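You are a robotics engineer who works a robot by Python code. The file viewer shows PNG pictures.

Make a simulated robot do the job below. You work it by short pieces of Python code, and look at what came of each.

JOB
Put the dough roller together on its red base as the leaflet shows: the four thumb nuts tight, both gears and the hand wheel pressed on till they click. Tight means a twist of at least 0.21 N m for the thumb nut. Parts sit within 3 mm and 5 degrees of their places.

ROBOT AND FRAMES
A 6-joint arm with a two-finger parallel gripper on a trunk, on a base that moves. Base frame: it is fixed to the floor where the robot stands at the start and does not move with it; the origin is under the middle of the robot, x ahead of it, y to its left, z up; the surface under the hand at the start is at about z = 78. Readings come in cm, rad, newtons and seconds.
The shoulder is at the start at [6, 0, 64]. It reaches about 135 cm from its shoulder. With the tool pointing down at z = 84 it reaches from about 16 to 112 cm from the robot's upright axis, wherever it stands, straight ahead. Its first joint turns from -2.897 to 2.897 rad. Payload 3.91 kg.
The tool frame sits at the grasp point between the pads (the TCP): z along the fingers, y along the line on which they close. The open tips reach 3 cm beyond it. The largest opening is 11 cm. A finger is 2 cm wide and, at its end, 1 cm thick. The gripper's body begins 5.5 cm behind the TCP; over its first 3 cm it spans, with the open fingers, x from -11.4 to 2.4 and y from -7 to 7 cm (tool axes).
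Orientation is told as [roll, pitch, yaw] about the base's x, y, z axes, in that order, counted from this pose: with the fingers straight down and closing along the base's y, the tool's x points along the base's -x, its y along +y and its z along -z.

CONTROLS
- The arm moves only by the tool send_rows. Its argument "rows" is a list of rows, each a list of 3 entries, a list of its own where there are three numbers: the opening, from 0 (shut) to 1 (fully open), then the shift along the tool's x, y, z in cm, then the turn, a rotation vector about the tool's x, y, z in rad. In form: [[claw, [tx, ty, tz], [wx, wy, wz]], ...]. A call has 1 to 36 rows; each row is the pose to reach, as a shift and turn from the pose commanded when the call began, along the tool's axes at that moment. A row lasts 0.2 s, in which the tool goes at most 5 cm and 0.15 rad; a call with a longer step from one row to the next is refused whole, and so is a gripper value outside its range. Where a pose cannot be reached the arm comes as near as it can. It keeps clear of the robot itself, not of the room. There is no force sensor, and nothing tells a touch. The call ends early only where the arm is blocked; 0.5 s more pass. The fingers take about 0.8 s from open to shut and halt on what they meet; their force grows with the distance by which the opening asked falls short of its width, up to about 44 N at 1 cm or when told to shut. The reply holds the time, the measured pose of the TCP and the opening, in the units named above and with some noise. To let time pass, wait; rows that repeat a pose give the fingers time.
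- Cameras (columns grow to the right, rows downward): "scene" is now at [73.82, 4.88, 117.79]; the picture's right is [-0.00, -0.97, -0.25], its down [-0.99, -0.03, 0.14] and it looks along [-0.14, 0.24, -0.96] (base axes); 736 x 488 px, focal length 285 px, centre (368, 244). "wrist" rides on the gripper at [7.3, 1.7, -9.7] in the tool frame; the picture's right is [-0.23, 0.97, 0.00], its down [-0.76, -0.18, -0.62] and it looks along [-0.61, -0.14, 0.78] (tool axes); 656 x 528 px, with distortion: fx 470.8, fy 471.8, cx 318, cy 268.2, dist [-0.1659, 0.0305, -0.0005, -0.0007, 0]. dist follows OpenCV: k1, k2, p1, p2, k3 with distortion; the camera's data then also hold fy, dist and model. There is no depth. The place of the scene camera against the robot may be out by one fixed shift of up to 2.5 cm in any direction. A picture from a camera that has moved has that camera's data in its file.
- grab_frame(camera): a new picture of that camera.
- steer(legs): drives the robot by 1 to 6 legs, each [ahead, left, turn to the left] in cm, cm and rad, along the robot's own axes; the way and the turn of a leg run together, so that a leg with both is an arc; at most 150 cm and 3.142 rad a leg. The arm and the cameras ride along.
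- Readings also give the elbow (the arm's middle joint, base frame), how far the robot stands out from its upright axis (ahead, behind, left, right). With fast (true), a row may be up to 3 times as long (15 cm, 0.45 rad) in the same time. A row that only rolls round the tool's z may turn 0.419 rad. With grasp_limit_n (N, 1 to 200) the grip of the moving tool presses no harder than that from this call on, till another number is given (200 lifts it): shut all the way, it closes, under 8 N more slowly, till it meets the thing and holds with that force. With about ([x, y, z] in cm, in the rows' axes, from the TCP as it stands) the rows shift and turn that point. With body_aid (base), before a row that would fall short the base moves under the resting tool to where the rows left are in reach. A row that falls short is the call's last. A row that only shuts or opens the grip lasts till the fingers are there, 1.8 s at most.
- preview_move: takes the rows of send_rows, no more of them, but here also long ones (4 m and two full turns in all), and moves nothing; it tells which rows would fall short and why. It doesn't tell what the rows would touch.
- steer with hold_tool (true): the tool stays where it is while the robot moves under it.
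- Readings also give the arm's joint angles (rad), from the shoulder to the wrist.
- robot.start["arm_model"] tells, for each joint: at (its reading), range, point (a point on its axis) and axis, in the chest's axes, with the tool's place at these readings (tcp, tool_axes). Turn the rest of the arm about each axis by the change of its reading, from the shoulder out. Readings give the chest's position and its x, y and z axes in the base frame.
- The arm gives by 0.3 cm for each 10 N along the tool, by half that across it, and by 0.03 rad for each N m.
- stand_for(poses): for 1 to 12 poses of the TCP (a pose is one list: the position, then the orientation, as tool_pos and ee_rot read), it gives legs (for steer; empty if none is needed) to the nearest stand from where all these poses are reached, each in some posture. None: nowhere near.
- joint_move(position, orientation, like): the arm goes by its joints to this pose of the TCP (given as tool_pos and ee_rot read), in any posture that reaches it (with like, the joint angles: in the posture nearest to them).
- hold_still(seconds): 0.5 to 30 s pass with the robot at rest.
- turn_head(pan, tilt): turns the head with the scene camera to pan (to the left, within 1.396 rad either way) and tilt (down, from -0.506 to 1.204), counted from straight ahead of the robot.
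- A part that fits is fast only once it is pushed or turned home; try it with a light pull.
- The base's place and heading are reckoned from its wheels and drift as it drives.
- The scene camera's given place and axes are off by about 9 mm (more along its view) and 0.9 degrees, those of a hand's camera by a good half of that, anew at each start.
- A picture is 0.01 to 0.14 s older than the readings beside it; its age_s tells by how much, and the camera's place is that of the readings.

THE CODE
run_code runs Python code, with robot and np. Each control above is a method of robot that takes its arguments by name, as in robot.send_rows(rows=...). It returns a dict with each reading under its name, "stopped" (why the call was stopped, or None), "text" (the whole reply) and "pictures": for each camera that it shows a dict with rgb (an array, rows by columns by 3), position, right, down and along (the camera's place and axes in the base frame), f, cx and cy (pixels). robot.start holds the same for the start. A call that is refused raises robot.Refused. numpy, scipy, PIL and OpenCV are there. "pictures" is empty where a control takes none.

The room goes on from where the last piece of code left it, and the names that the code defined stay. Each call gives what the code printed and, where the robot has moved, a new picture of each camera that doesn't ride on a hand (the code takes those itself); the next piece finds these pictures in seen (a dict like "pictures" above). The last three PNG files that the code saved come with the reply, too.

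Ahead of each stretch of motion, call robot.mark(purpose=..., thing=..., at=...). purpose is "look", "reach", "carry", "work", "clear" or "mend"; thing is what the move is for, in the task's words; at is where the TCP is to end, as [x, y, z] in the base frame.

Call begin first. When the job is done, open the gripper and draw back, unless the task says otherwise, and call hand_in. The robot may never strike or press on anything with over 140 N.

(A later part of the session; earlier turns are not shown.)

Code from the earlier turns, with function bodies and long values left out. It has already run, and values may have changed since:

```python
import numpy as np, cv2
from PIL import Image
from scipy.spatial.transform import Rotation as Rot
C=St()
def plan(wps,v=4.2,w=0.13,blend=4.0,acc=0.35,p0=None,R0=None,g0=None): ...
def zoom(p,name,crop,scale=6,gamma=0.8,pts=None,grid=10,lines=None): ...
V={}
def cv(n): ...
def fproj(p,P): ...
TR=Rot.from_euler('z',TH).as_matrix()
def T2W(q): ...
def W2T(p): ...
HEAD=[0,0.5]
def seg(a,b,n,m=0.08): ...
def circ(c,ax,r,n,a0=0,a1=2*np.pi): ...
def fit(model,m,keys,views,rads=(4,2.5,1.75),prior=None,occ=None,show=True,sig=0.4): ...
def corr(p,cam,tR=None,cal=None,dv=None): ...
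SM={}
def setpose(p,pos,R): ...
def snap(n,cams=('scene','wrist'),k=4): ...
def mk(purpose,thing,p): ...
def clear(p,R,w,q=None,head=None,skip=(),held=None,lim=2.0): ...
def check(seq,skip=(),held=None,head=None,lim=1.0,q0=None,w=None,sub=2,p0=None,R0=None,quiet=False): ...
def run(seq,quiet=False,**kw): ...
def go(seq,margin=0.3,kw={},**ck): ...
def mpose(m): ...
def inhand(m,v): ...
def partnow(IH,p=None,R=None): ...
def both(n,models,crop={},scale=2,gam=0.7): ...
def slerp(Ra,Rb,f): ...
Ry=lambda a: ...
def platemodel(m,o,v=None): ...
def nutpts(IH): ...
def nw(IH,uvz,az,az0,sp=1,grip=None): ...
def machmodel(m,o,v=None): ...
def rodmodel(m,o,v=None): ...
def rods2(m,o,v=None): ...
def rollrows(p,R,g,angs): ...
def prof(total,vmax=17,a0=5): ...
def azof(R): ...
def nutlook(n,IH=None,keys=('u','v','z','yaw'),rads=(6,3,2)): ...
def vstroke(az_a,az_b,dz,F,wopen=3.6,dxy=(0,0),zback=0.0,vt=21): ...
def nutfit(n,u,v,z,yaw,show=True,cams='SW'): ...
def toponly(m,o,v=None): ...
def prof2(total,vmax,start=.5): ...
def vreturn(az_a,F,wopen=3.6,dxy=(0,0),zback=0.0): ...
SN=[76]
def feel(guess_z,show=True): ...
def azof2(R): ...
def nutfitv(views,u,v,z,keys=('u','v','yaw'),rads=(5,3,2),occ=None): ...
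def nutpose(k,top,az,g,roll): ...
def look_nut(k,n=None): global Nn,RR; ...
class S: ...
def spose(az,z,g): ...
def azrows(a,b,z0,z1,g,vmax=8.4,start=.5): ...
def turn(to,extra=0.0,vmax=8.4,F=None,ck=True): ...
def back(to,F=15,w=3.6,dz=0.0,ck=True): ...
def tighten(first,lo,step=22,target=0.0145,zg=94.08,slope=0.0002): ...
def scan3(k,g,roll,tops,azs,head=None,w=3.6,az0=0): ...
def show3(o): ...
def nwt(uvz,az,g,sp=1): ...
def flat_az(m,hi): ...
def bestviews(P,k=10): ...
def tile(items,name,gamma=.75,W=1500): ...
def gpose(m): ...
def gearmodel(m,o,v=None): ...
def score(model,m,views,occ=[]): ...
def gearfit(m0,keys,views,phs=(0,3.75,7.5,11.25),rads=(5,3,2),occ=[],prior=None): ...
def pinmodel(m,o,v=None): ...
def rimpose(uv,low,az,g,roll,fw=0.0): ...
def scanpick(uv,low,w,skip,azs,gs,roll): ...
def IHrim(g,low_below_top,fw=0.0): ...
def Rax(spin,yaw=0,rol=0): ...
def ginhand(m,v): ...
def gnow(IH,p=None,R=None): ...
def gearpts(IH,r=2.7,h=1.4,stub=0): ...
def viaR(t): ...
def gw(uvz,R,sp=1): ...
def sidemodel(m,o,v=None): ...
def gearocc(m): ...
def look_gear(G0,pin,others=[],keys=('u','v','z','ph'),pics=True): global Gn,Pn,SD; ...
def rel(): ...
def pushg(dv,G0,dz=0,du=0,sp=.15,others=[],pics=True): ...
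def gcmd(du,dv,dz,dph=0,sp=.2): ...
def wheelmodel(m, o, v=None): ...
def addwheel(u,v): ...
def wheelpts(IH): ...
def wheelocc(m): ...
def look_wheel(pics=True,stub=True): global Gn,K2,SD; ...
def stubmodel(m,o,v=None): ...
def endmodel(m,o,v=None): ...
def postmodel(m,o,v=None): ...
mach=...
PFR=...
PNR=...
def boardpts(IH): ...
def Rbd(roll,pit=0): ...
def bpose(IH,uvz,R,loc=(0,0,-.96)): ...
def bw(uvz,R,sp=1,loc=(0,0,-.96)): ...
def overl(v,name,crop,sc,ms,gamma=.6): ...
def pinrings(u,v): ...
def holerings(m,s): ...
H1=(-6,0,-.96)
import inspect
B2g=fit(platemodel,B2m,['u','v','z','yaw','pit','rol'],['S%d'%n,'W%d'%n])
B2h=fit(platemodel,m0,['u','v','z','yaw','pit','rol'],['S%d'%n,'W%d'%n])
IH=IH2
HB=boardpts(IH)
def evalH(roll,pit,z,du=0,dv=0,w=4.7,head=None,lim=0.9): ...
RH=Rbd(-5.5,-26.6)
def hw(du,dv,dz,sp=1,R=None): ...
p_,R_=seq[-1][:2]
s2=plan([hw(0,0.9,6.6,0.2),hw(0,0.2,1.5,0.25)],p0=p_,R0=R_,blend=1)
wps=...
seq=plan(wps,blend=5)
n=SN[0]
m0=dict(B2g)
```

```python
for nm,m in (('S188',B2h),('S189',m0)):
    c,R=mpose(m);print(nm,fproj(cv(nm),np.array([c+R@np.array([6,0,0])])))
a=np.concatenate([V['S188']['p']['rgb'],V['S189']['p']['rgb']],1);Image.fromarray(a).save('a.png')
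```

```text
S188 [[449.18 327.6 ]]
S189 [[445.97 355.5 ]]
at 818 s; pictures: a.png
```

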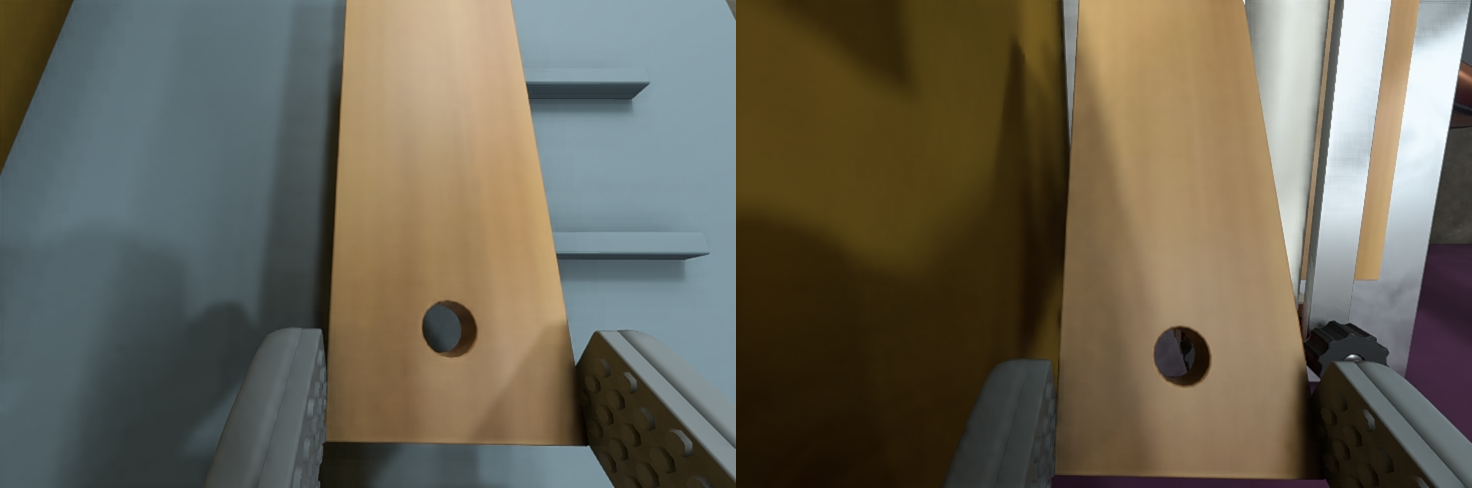

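```python
def line(a,b,n=60): return np.array([T2W(np.array(a)+(np.array(b)-np.array(a))*t) for t in np.linspace(0,1,n)])
def machov():
    Z=[0,0,1];ms=pinrings(75.15,34.46)+pinrings(75.15,46.46)+pinrings(61.96,34.46)
    ms+=[(line((72.26,32,92.37),(72.26,49,92.37)),(255,0,0)),(line((70.46,32,92.37),(70.46,49,92.37)),(255,0,0)),(line((80.8,10,78.03),(80.8,55,78.03)),(255,128,0))]
    for u in(65.76,71.36):
        for v in(30.95,49.93): ms.append((circ(T2W((u,v,94.1)),Z,1.46,40)[0],(0,128,255)))
    return ms
overl('W189','a.png',(160,0,460,300),4,machov(),gamma=.5)
overl('S189','b.png',(400,150,700,450),4,machov()+holerings(m0,1),gamma=.6)
```

```text
at 818 s; pictures: a.png, b.png
```

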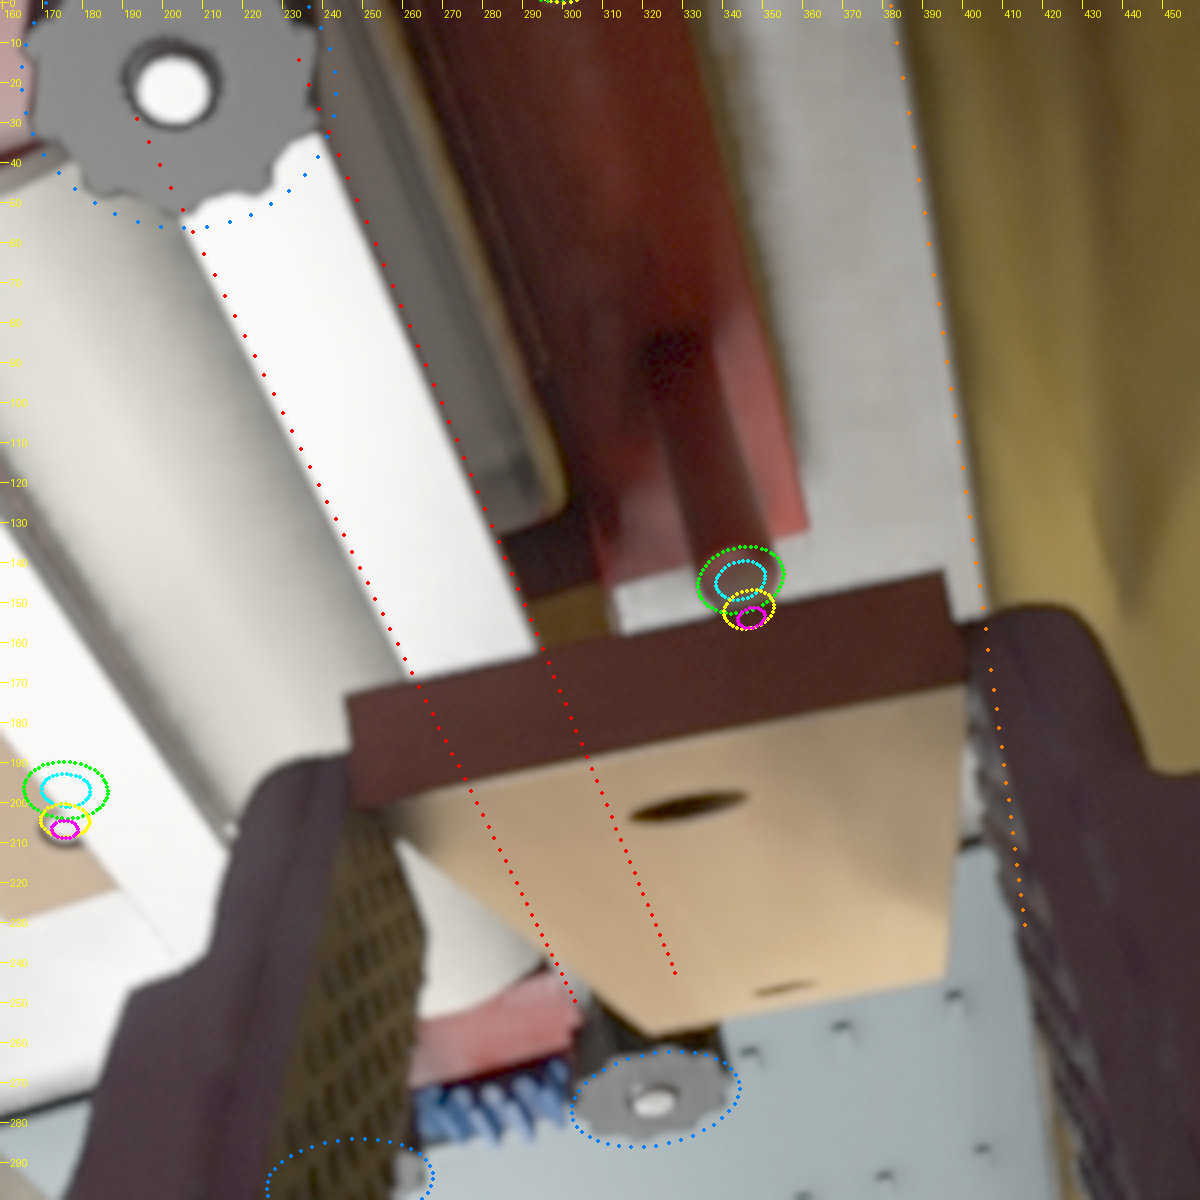

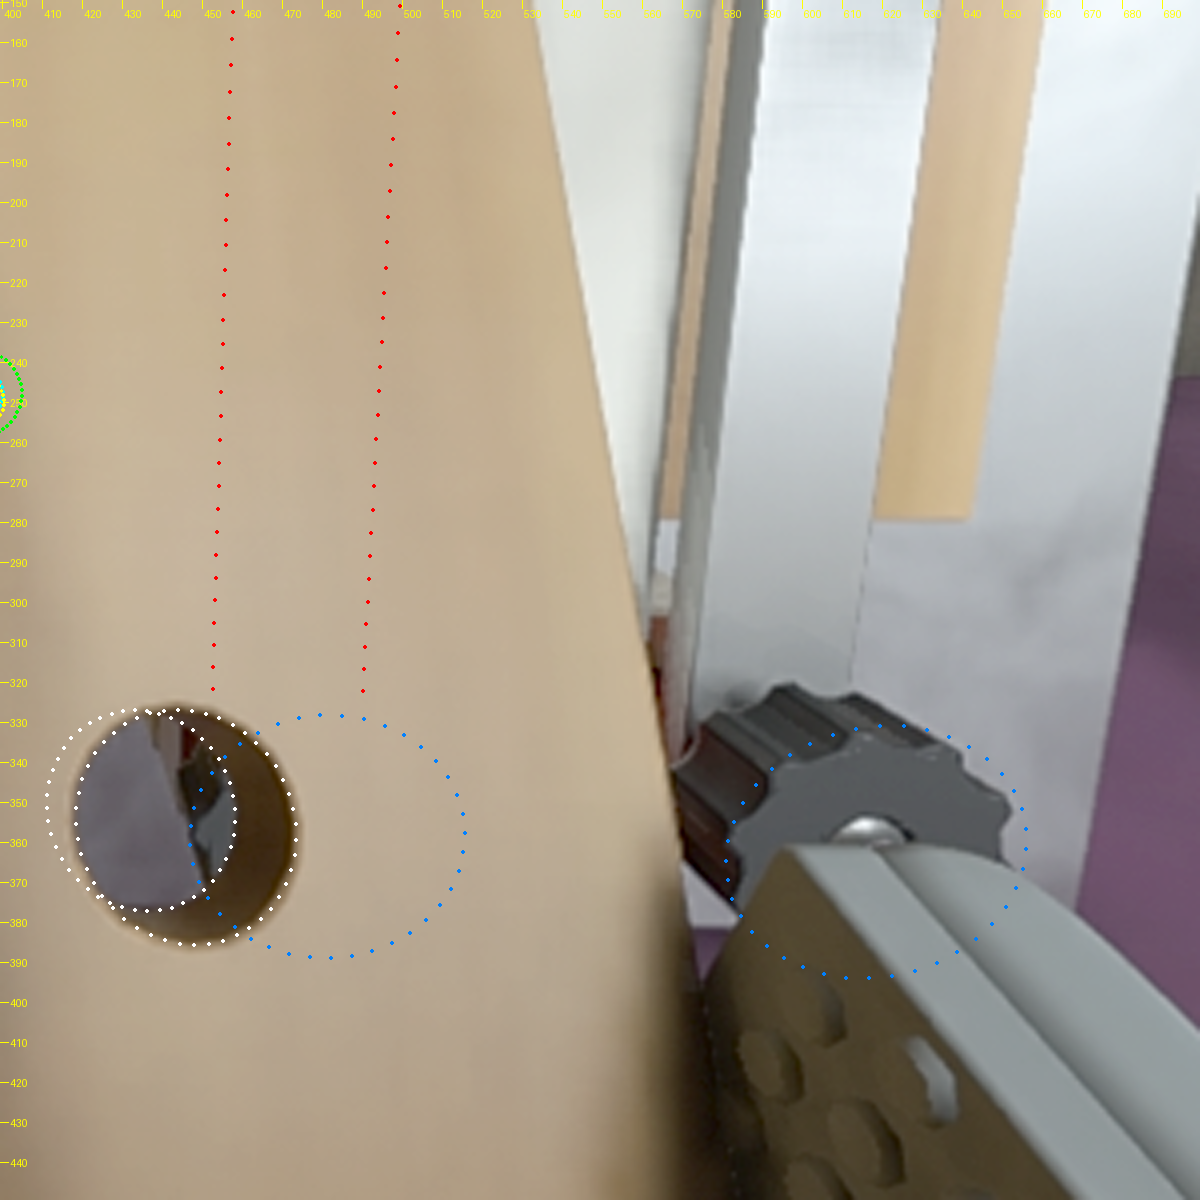

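```python
e=np.array([0.05,-0.08,-0.08])
seq=plan([hw(0.02-e[0],0.95-e[1],7.3,0.12),hw(0-e[0],0.5-e[1],4.0,0.2),hw(0-e[0],0.0-e[1],1.2,0.2)],blend=0.8)
go(seq,0.2,w=4.7,held=HB,lim=1.5)
n=SN[0];SN[0]+=1;snap(n)
m0=dict(B2g);m0.update(partnow(IH));print({k:round(float(a),2) for k,a in m0.items()})
def holes(m):
    c,R=mpose(m);return [W2T(c+R@np.array([s*6,0,-.96])) for s in(-1,1)]
print(holes(m0))
both(n,[(platemodel,m0)],scale=1.5)
overl('W%d'%n,'c.png',(200,20,460,280),4,machov(),gamma=.45)
```

```text
10 rows; q end [-0.84  0.48  0.    1.13 -0.31  1.68  2.28] margins [2.01 1.55 0.95 2.55 0.2  0.72] min|q5| 1.68 max dq 0.02 
  near: ['rail-wall 0.36@2', 'held-barF 0.36@5', 'held-pinFR 0.37@9', 'held-whR 0.42@9', 'held-capR 0.82@7', 'held-postFR 1.11@9', 'held-nutFR 1.12@0', 'finger-barF 1.29@9']
t 821.0 TCP [74.73 46.24 97.17] open 4.69 err [-0.08 -0.18 -0.  ] [0.001, 0.004, 0.003] q [-0.841, 0.471, 0.0, 1.143, -0.304, 1.677, 2.279] [0.0, -0.4, -0.005]
snap 190 TCP(table) [74.74 46.27 97.16] meas-cmd(table) [-0.07 -0.15 -0.01] [0.0012, 0.0042, 0.0027]
{'u': 74.94, 'v': 39.35, 'z': 91.42, 'yaw': 90.03, 'pit': -26.67, 'rol': -5.23, 'a': 7.98, 'b': 2.4, 'h': 0.96, 'x': 6.0, 'r': 0.53}
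[array([75.03, 34.42, 87.88]), array([75.02, 45.14, 93.26])]
at 821 s; pictures: scene, a.png, b.png, c.png
```

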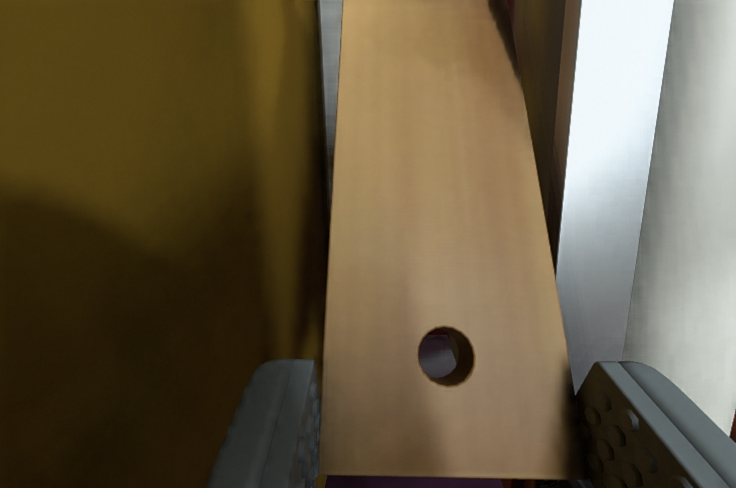

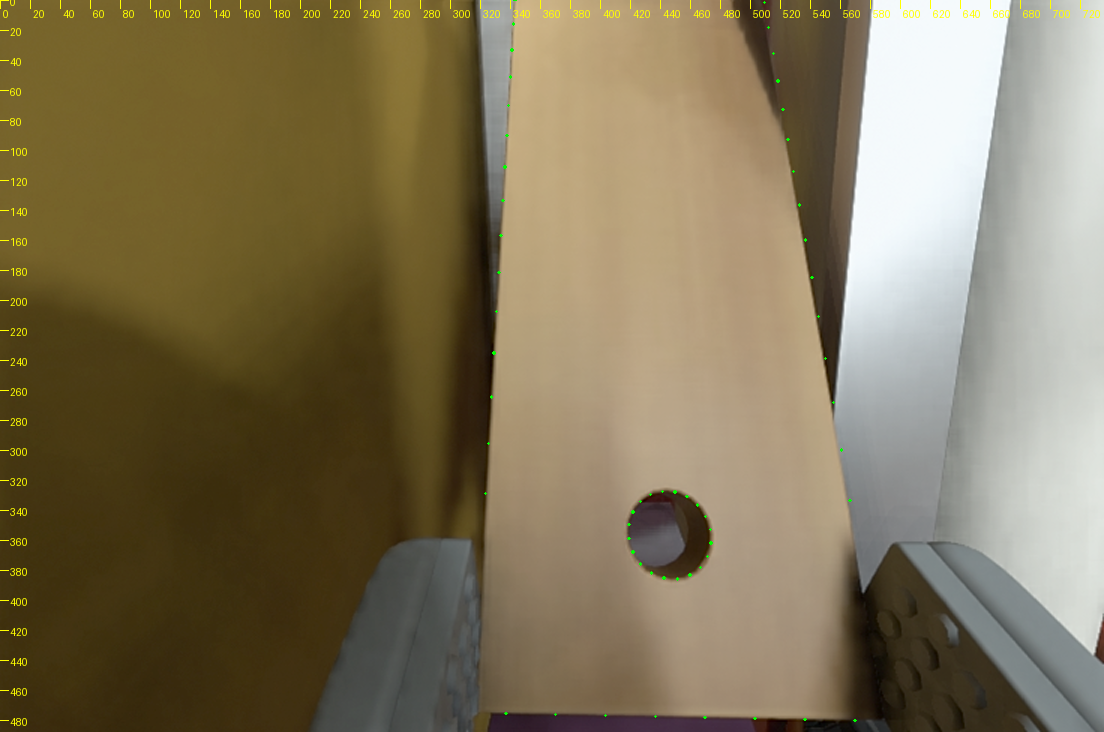

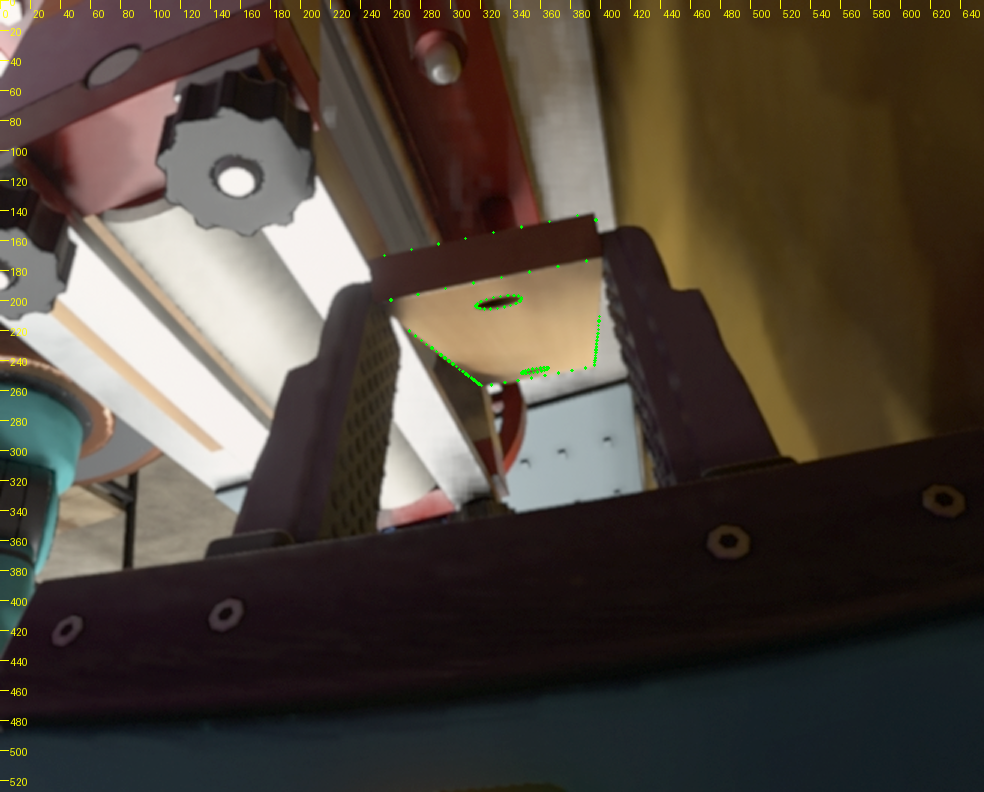

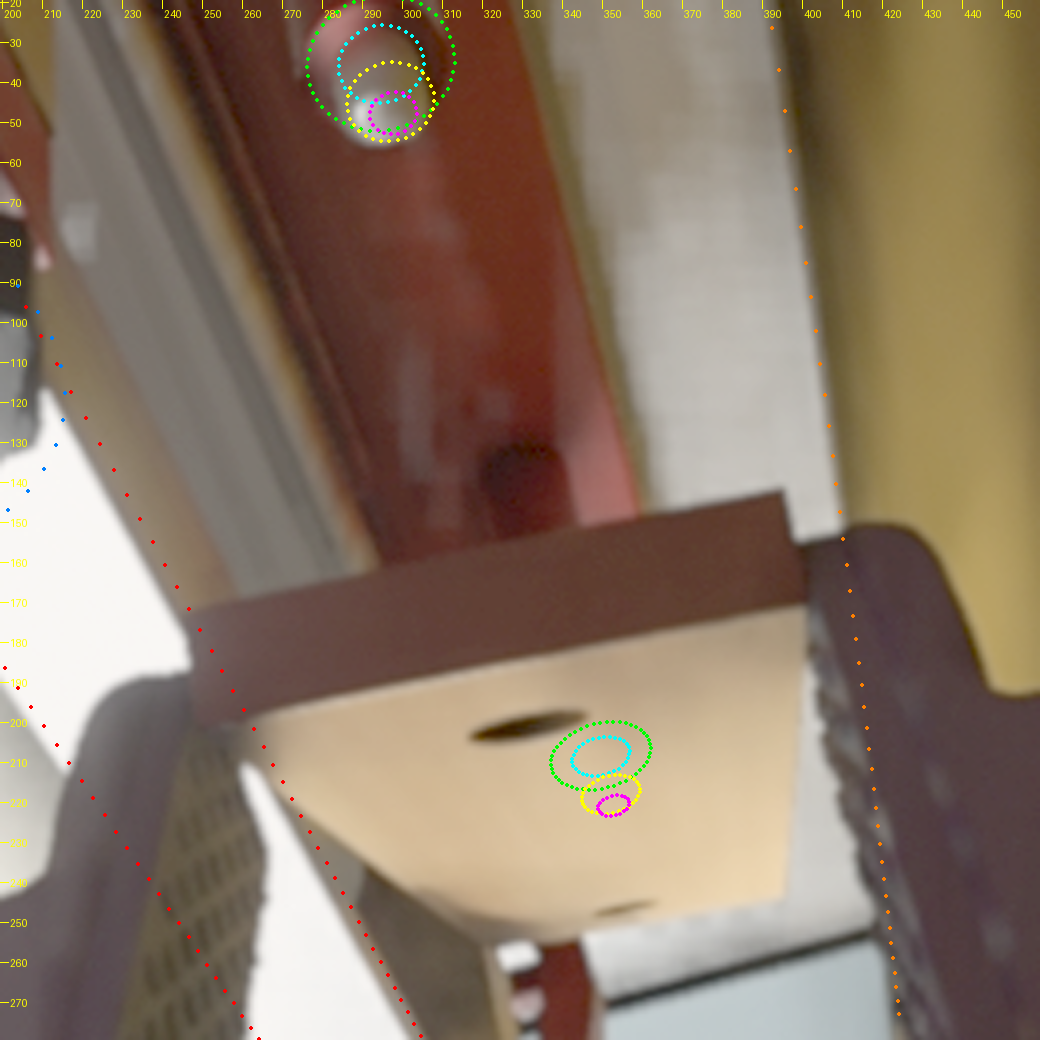

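```python
print(SM.keys());
for k,a in SM.items(): print(k,a[0],np.round(a[1],3).tolist())
def headcam(t):
    Rh=Rot.from_euler('Y',t).as_matrix();R5=Rot.from_euler('Y',0.5).as_matrix();piv=np.array([-8.56,0,-12.84]);p5,Rc5=SM[(0.0,0.5)]
    return piv+Rh@R5.T@(p5-piv),Rh@R5.T@Rc5
q=np.array(C.last['joint angles'])
for t in(0.35,0.3,0.25,0.2,0.15,0.1):
    pc,Rc=headcam(t);p=dict(V['S190']['p']);setpose(p,C.mp+C.mR@pc,C.mR@Rc);qq=corr(p,'scene')
    c,R=mpose(m0)
    pts=np.array([c+R@np.array([-6,0,0]),c+R@np.array([-6,0,-.96]),T2W((75.15,34.46,87.18)),c+R@np.array([6,0,0])])
    print(t,W2T(qq['position']),fproj(qq,pts).round(0).tolist(),{k:d for k,d in clear(C.mp,C.mR,4.7,q,[0,t],(),None,2.5).items() if k[0]=='head'})
```

```text
dict_keys([(0.0, 0.5)])
(0.0, 0.5) [-4.58  0.04 -0.57] [[0.001, 0.878, 0.478], [-1.0, 0.0, 0.001], [0.001, -0.478, 0.878]]
0.35 [75.85 39.85 99.52] [[414.0, 76.0], [411.0, 99.0], [407.0, 108.0], [447.0, 491.0]] {('head', 'ledge'): 1.3}
0.3 [75.82 39.28 99.66] [[413.0, 111.0], [409.0, 132.0], [406.0, 140.0], [448.0, 541.0]] {('head', 'ledge'): 1.16}
0.25 [75.79 38.71 99.82] [[411.0, 144.0], [408.0, 163.0], [405.0, 169.0], [451.0, 597.0]] {('head', 'ledge'): 0.99}
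0.2 [ 75.76  38.16 100.02] [[410.0, 175.0], [407.0, 192.0], [404.0, 197.0], [454.0, 658.0]] {('head', 'ledge'): 0.78}
0.15 [ 75.73  37.62 100.24] [[409.0, 204.0], [406.0, 220.0], [403.0, 224.0], [458.0, 728.0]] {('head', 'ledge'): 0.6}
0.1 [ 75.7   37.09 100.49] [[408.0, 233.0], [406.0, 247.0], [403.0, 251.0], [463.0, 810.0]] {('head', 'ledge'): 0.35}
at 821 s; pictures: none, as the robot has not moved
```

```python
mk('look','back board hole over its pin',C.p)
r=robot.turn_head(pan=0,tilt=0.38);print(r['text'][-200:],r['stopped'])
C.last=r
HEAD[1]=0.38
ht=r['head pan, tilt'][1];SM[(0.0,0.38)]=headcam(ht)
n=SN[0];SN[0]+=1;snap(n,k=8)
tp,tR,pos,Rc=V['S%d'%n]['raw'];print(tR.T@(pos-tp),np.round(tR.T@Rc,3).tolist(),SM[(0.0,0.38)])
m0=dict(B2g);m0.update(partnow(IH));print(holes(m0))
both(n,[(platemodel,m0)],scale=1.5)
overl('S%d'%n,'c.png',(365,20,465,120),10,pinrings(75.15,34.46)+holerings(m0,-1),gamma=.6)
```

```text
0, -0.4, -0.005]
stands out: [71.3, 30.5, 71.2, 30.5]
chest position: [6.3, 0.05, 63.95]
chest axes: [[1.0, -0.002, -0.0038], [0.002, 1.0, -0.0032], [0.0038, 0.0032, 1.0]]
head pan, tilt: [0.0, 0.382] None
snap 191 TCP(table) [74.75 46.27 97.17] meas-cmd(table) [-0.06 -0.16 -0.  ] [0.0018, 0.004, 0.0026]
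[-6.    0.06 -0.2 ] [[0.001, 0.928, 0.373], [-1.0, 0.001, 0.001], [0.001, -0.373, 0.928]] (array([-6.05,  0.04, -0.19]), array([[ 0.  ,  0.93,  0.37],
       [-1.  ,  0.  ,  0.  ],
       [ 0.  , -0.37,  0.93]]))
[array([75.03, 34.42, 87.87]), array([75.03, 45.14, 93.27])]
at 822 s; pictures: scene, a.png, b.png, c.png
```

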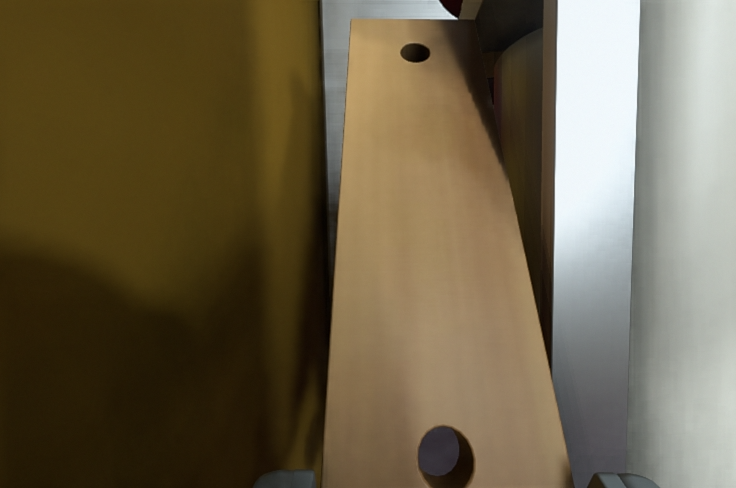

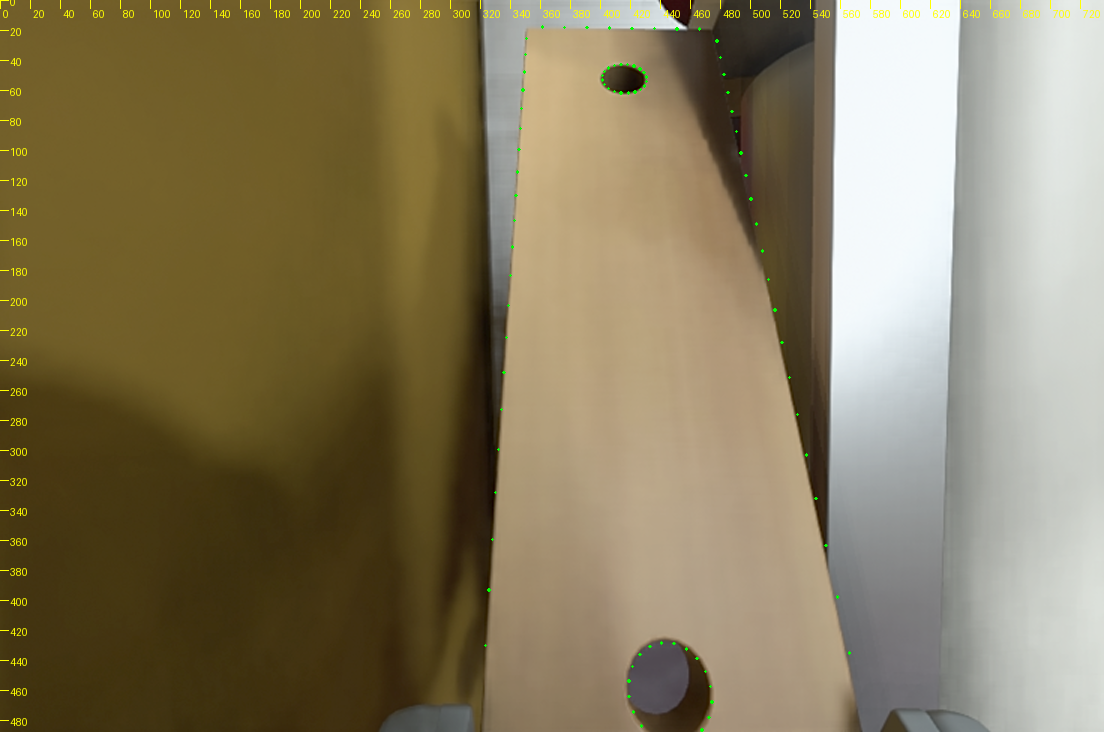

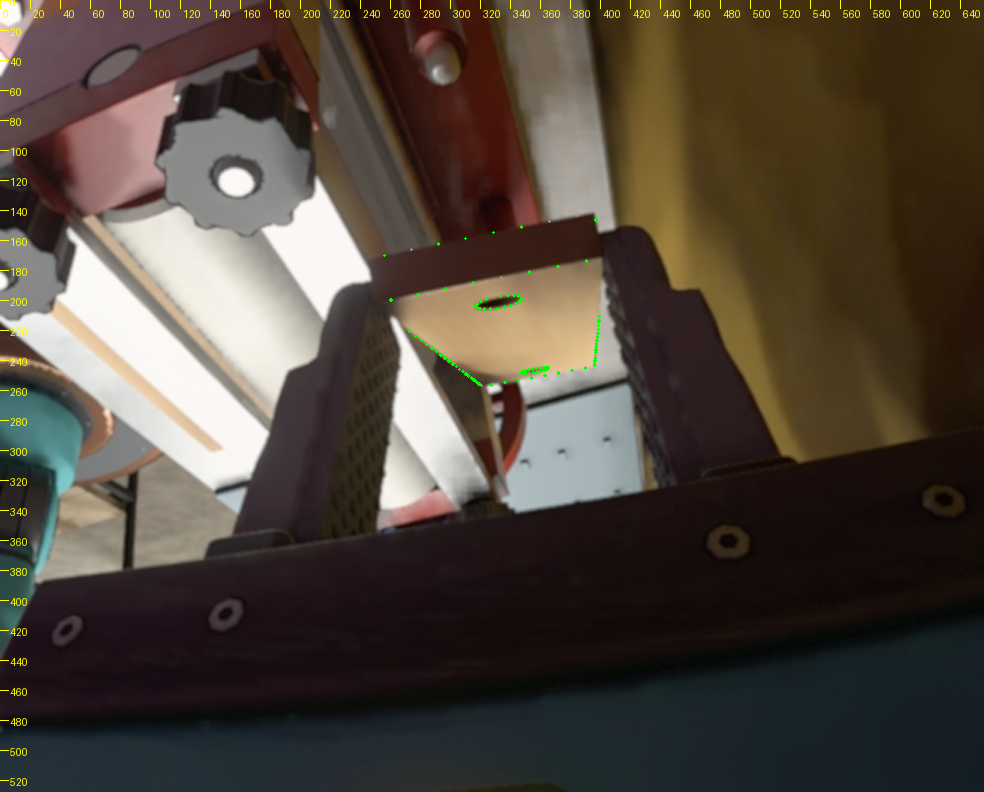

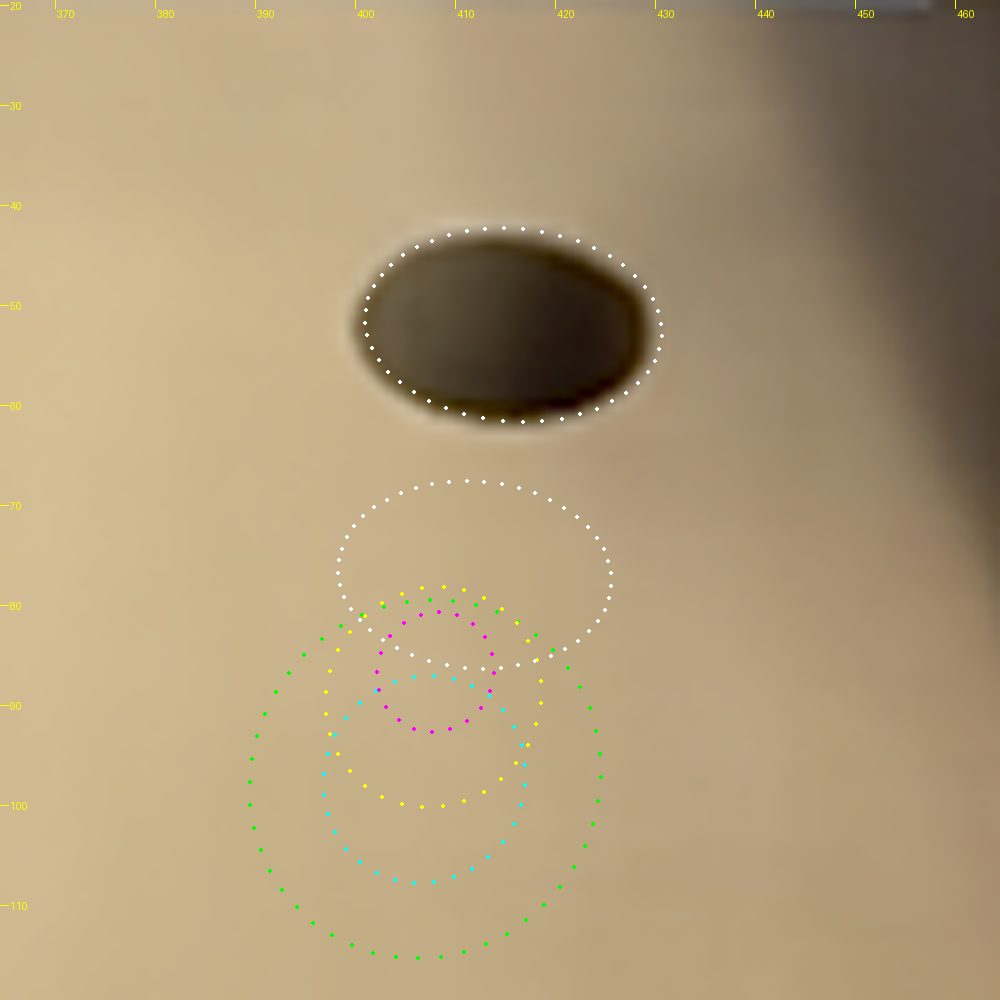

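```python
n=191;vs=['S191','W191']
Bf=fit(platemodel,m0,['u','v','z','yaw','pit','rol'],vs);print(holes(Bf))
Bf_s=fit(platemodel,m0,['u','v','yaw'],['S191']);print(holes(Bf_s))
Bf_w=fit(platemodel,m0,['u','z','yaw','pit'],['W191']);print(holes(Bf_w))
PFL=dict(PFR);PFL['v']=46.46
for v in('W190','W191'): PFLf=fit(postmodel,PFL,['u','v'],[v],rads=(4,2.5,2))
def barmodel(m,o,v=None):
    f=lambda s,t:T2W((m['u']+s*m['b']+np.radians(m['yaw'])*-(t-40.4),t,m['z']))
    return [seg(f(s,33),f(s,47.8),60) for s in(-1,1)],[]
bm=dict(u=71.36,z=92.37,b=0.9,yaw=0)
occ=platemodel(Bf,cv('S191')['position'])[1]
for vv in(['S191'],['W191'],vs,['S190','W190']): bmf=fit(barmodel,bm,['u','z','yaw'] if len(vv)==1 else ['u','z','yaw','b'],vv,occ=occ)
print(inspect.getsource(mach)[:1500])
overl('W191','a.png',(255,0,335,80),12,pinrings(PFLf['u'],PFLf['v']),gamma=.55)
zoom(cv('S191'),'b.png',(400,0,620,200),5,0.45,grid=10)
```

```text
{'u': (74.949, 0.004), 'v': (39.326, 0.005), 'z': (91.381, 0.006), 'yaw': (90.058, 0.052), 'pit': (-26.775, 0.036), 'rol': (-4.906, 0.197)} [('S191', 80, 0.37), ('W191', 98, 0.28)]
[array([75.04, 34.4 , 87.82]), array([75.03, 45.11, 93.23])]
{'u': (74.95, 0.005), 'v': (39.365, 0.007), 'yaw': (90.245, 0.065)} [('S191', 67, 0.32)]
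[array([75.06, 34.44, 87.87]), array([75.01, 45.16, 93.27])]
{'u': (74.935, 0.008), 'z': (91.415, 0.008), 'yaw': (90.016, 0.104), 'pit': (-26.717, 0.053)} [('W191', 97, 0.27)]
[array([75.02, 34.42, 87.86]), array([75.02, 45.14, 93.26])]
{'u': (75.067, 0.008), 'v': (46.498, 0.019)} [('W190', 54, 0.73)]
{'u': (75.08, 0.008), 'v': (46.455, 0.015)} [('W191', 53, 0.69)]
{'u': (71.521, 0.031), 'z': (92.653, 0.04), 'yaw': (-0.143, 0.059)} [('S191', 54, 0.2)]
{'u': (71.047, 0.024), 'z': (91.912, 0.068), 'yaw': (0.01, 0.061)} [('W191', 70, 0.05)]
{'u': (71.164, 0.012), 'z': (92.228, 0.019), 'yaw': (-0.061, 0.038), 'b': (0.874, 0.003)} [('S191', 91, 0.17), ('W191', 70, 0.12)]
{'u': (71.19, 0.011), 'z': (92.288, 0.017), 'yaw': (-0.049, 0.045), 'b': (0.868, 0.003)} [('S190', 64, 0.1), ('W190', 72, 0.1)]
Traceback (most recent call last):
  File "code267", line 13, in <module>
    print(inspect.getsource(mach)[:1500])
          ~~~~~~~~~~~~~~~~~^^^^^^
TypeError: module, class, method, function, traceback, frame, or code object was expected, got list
at 822 s; pictures: none, as the robot has not moved
```

```python
overl('W191','a.png',(255,0,335,80),12,pinrings(PFLf['u'],PFLf['v']),gamma=.55)
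du=-0.07
ms=[(line((72.56+du,32.03,82.5),(72.56+du,32.03,91.8)),(255,0,0)),(line((72.56+du,29.83,82.5),(72.56+du,29.83,91.8)),(255,128,0)),(circ(T2W((68.56+du,32.18,90)),TR[:,1],2.4,90)[0],(0,255,0)),(circ(T2W((68.56+du,32.23,84.98)),TR[:,1],2.4,90)[0],(0,255,255)),(circ(T2W((68.5+du,27.65,84.95)),TR[:,1],5.4,200)[0],(255,255,0))]
overl('S191','b.png',(400,0,620,200),5,ms,gamma=.4)
```

```text
at 822 s; pictures: a.png, b.png
```

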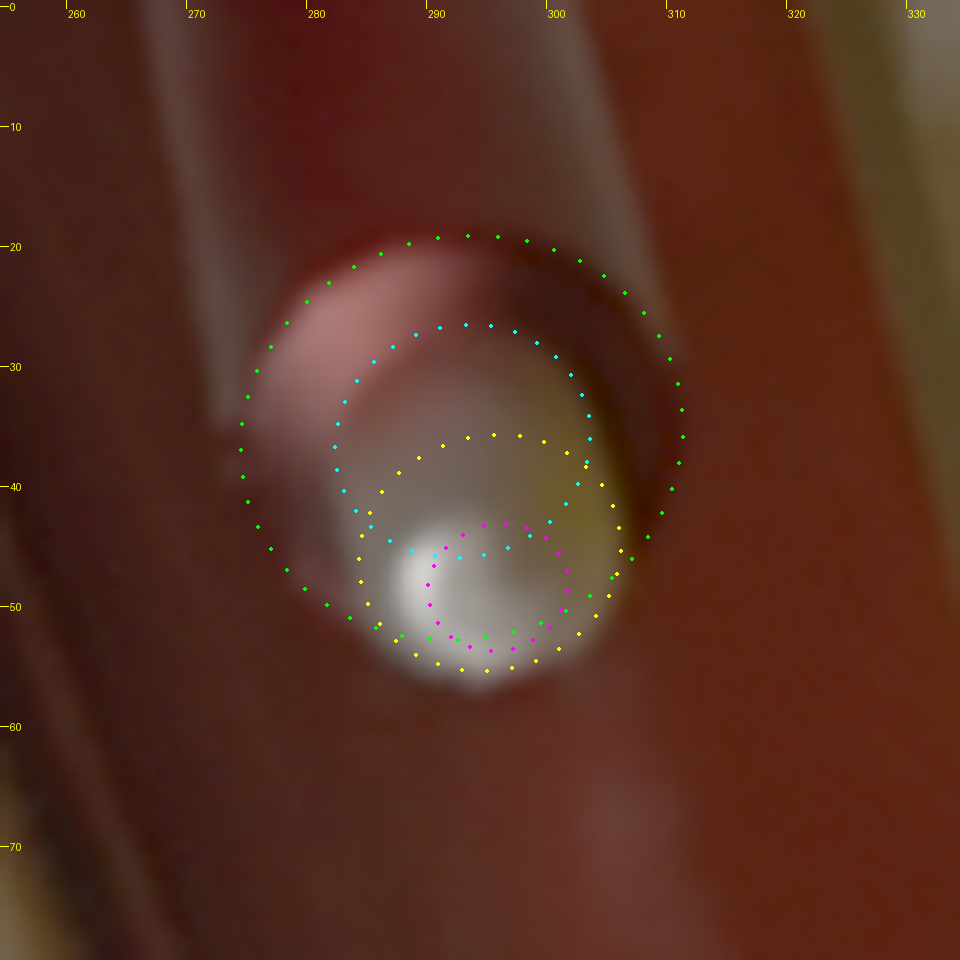

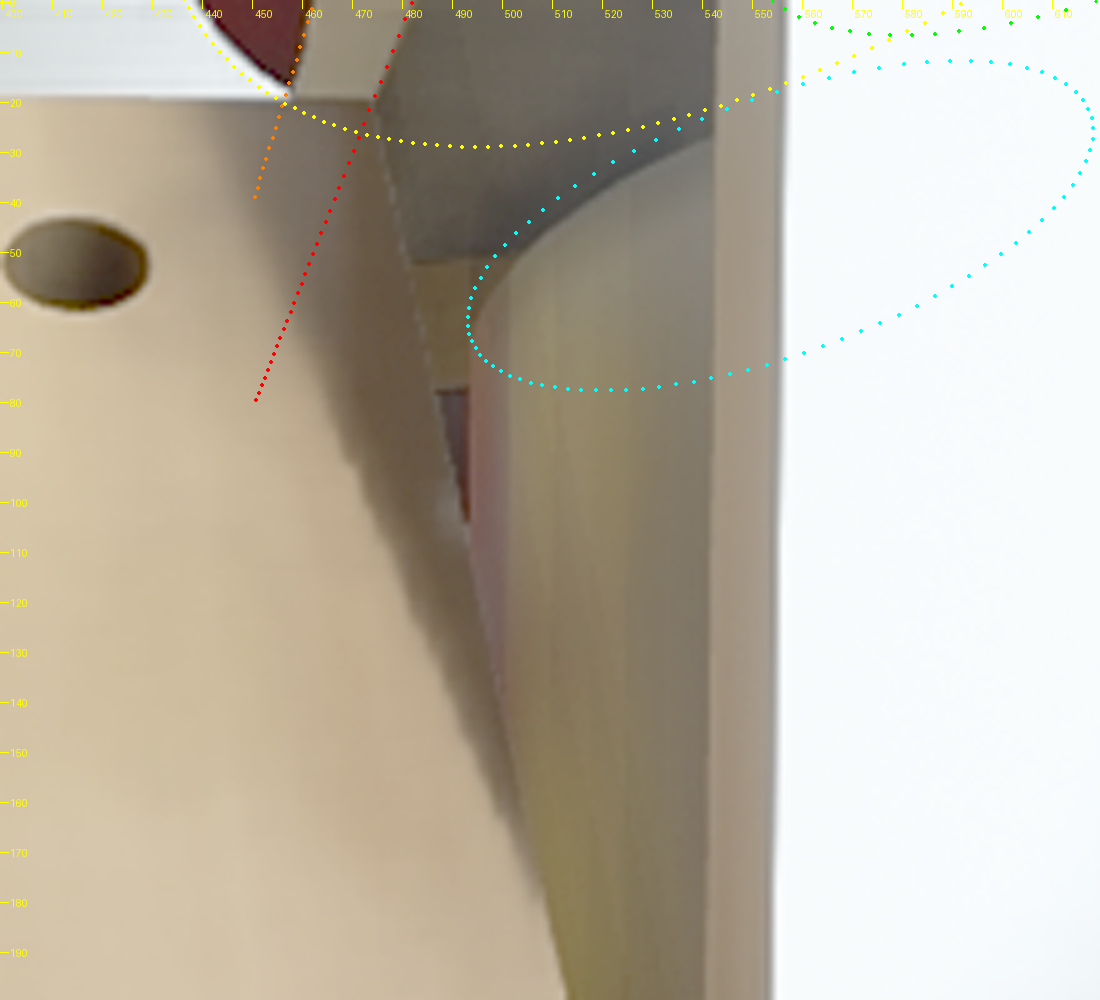

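```python
IH3=inhand(Bf,'S191');print(IH3[0]-IH[0],np.degrees(Rot.from_matrix(IH[1].T@IH3[1]).as_rotvec()))
tgt=C.p+T2W((0.04,0.07,-1.1))
seq=plan([(C.p+T2W((0.04,0.08,-0.3)),C.R,0,0.05),(tgt,C.R,0,0.04)],blend=0.2)
print(check(seq,w=4.7,held=HB,lim=1.0,skip=(('held','pinFR'),)))
mk('carry','back board',tgt)
run(seq)
n=SN[0];SN[0]+=1;snap(n,k=8)
def bstate(n,show=True):
    vs=['S%d'%n,'W%d'%n];m=dict(B2g);m.update(partnow(IH3))
    b=fit(platemodel,m,['u','v','z','yaw','pit','rol'],vs,show=show);I=inhand(b,vs[0])
    print('holes',holes(b),'in-hand change',I[0]-IH3[0],np.degrees(Rot.from_matrix(IH3[1].T@I[1]).as_rotvec()))
    p=fit(postmodel,PFLf,['u','v'],[vs[1]],rads=(4,2.5,2),show=show)
    return b,p
Bg,Pg=bstate(n)
both(n,[(platemodel,Bg)],scale=1.5)
overl('S%d'%n,'c.png',(365,20,465,120),10,pinrings(75.07,34.44)+holerings(Bg,-1),gamma=.45)
```

```text
[-0.01  0.    0.05] [ 0.35 -0.07  0.02]
7 rows; q end [-0.84  0.48  0.    1.15 -0.31  1.66  2.29] margins [2.02 1.58 1.1  2.56 0.33 0.72] min|q5| 1.66 max dq 0.0 
  near: ['held-postFR 0.10@6', 'finger-barF 0.19@6', 'rail-wall 0.33@2', 'held-barF 0.37@0', 'held-whR 0.45@0']
0.1
t 823.8 TCP [74.9  46.33 96.1 ] open 4.69 err [ 0.06 -0.17  0.03] [-0.001, 0.001, -0.003] q [-0.841, 0.473, 0.0, 1.159, -0.305, 1.658, 2.288] [0.0, -0.4, -0.005]
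snap 192 TCP(table) [74.89 46.34 96.09] meas-cmd(table) [ 0.05 -0.15  0.02] [-0.0002, 0.0008, -0.0016]
{'u': (75.085, 0.004), 'v': (39.388, 0.005), 'z': (90.32, 0.006), 'yaw': (89.947, 0.053), 'pit': (-26.67, 0.037), 'rol': (-5.193, 0.198)} [('S192', 81, 0.44), ('W192', 94, 0.3)]
holes [array([75.17, 34.46, 86.77]), array([75.18, 45.18, 92.16])] in-hand change [ 0.  0. -0.] [-0.06 -0.01  0.03]
{'u': (75.101, 0.009), 'v': (46.451, 0.017)} [('W192', 53, 0.88)]
at 824 s; pictures: scene, a.png, b.png, c.png
```

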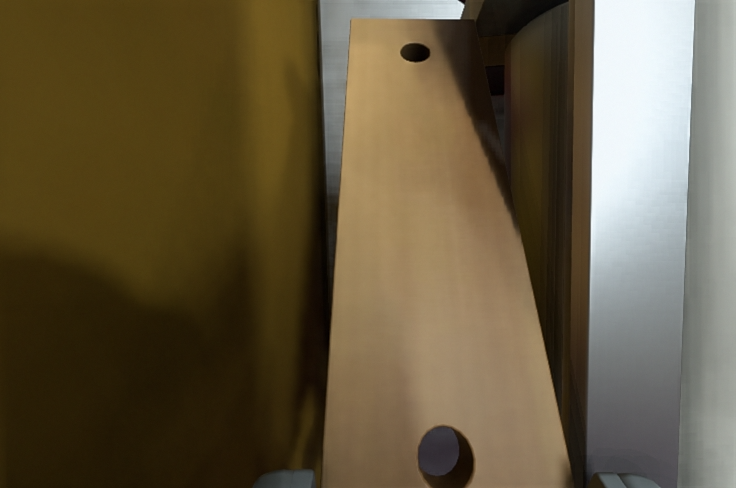

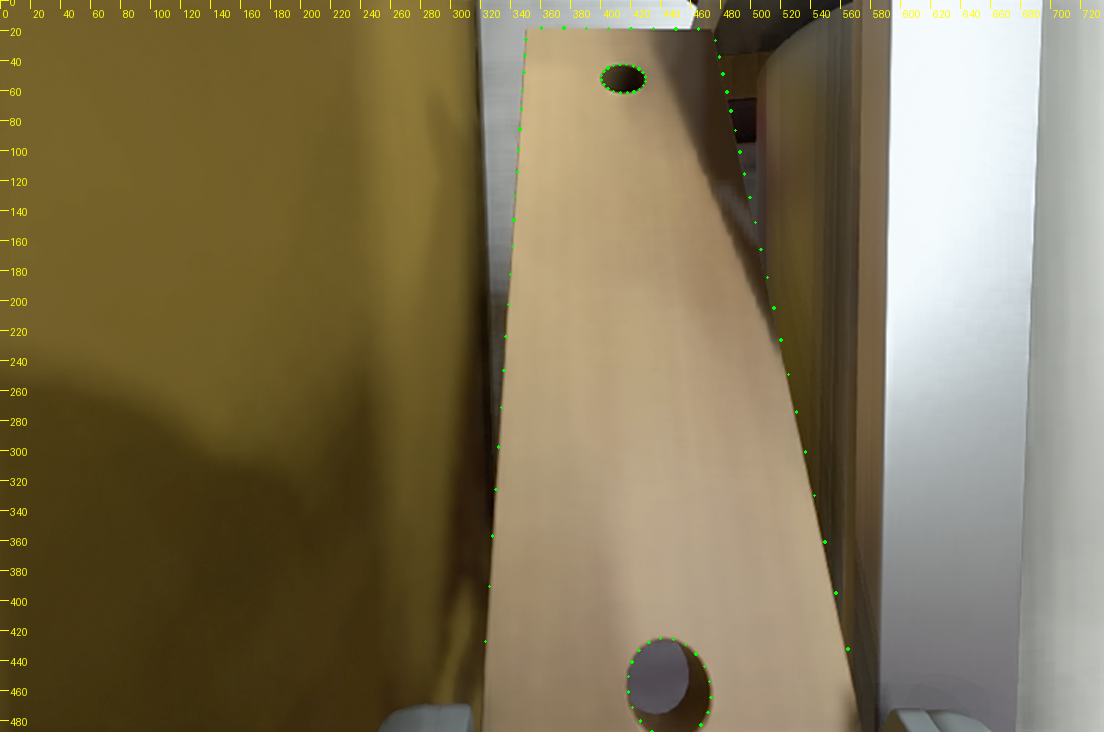

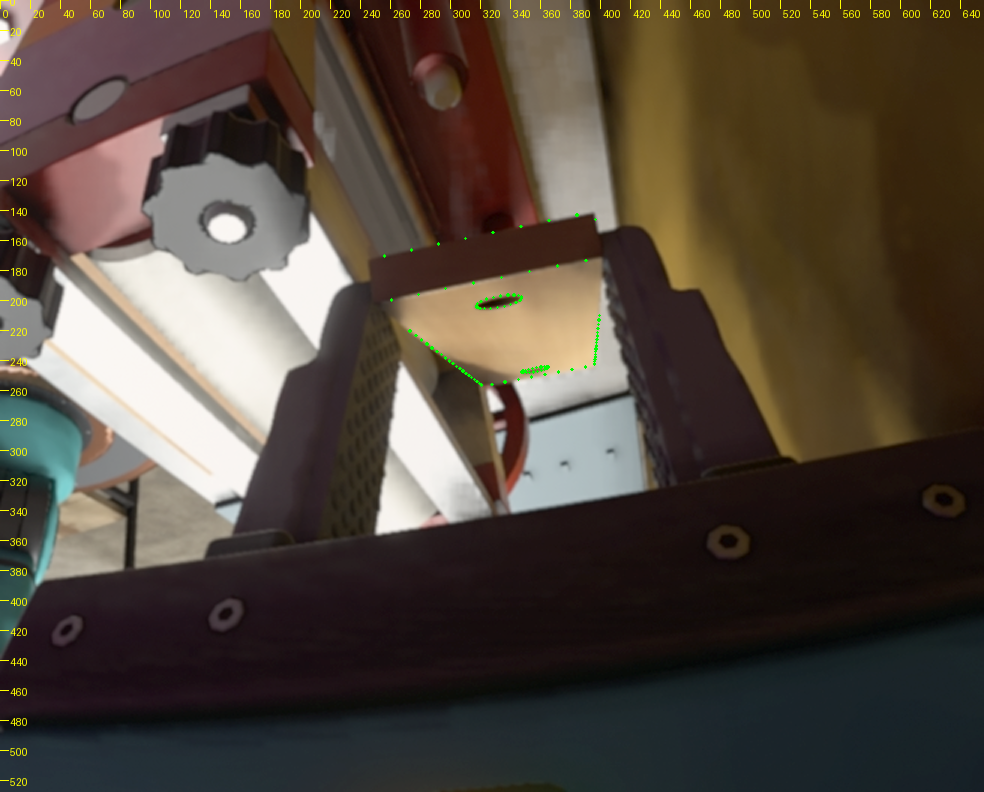

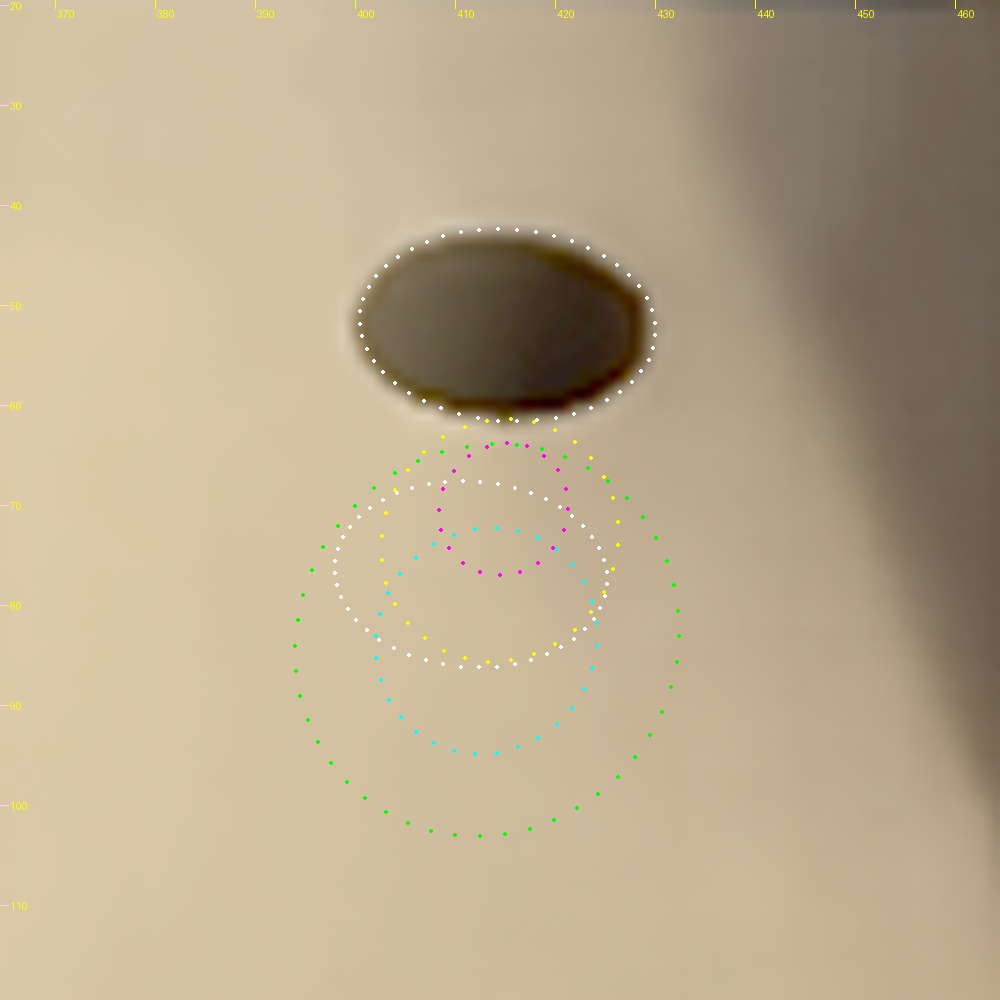

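```python
tgt=C.p+T2W((-0.09,0.03,-0.09))
mk('carry','back board',tgt)
run([(C.p+(tgt-C.p)*0.5,C.R,0),(tgt,C.R,0)])
n=SN[0];SN[0]+=1;snap(n,k=10)
Bg,Pg=bstate(n)
bmf=fit(barmodel,dict(bm,u=71.18,z=92.27,b=.87),['u','z','yaw','b'],['S%d'%n,'W%d'%n],occ=platemodel(Bg,cv('S%d'%n)['position'])[1])
overl('W%d'%n,'a.png',(255,15,335,95),12,pinrings(Pg['u'],Pg['v']),gamma=.55)
zoom(cv('W%d'%n),'b.png',(190,130,310,250),8,0.6,grid=10)
overl('S%d'%n,'c.png',(385,30,445,90),16,pinrings(Pg['u'],Pg['v']-12)[2:]+holerings(Bg,-1)[:1],gamma=.45)
```

```text
t 824.5 TCP [74.9  46.49 95.99] open 4.69 err [ 0.14 -0.03  0.01] [0.0, -0.004, 0.001] q [-0.843, 0.469, 0.0, 1.166, -0.309, 1.651, 2.288] [0.0, -0.4, -0.005]
snap 193 TCP(table) [74.84 46.43 96.02] meas-cmd(table) [ 0.08 -0.09  0.04] [0.0008, -0.004, 0.0021]
{'u': (75.087, 0.004), 'v': (39.483, 0.005), 'z': (90.242, 0.006), 'yaw': (90.289, 0.055), 'pit': (-26.71, 0.037), 'rol': (-5.533, 0.201)} [('S193', 78, 0.42), ('W193', 94, 0.33)]
holes [array([75.2 , 34.55, 86.69]), array([75.15, 45.27, 92.09])] in-hand change [0. 0. 0.] [-0.1   0.    0.03]
{'u': (75.143, 0.009), 'v': (46.561, 0.017)} [('W193', 54, 0.75)]
{'u': (71.236, 0.011), 'z': (92.225, 0.015), 'yaw': (-0.048, 0.034), 'b': (0.873, 0.003)} [('S193', 87, 0.18), ('W193', 66, 0.07)]
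at 825 s; pictures: scene, a.png, b.png, c.png
```

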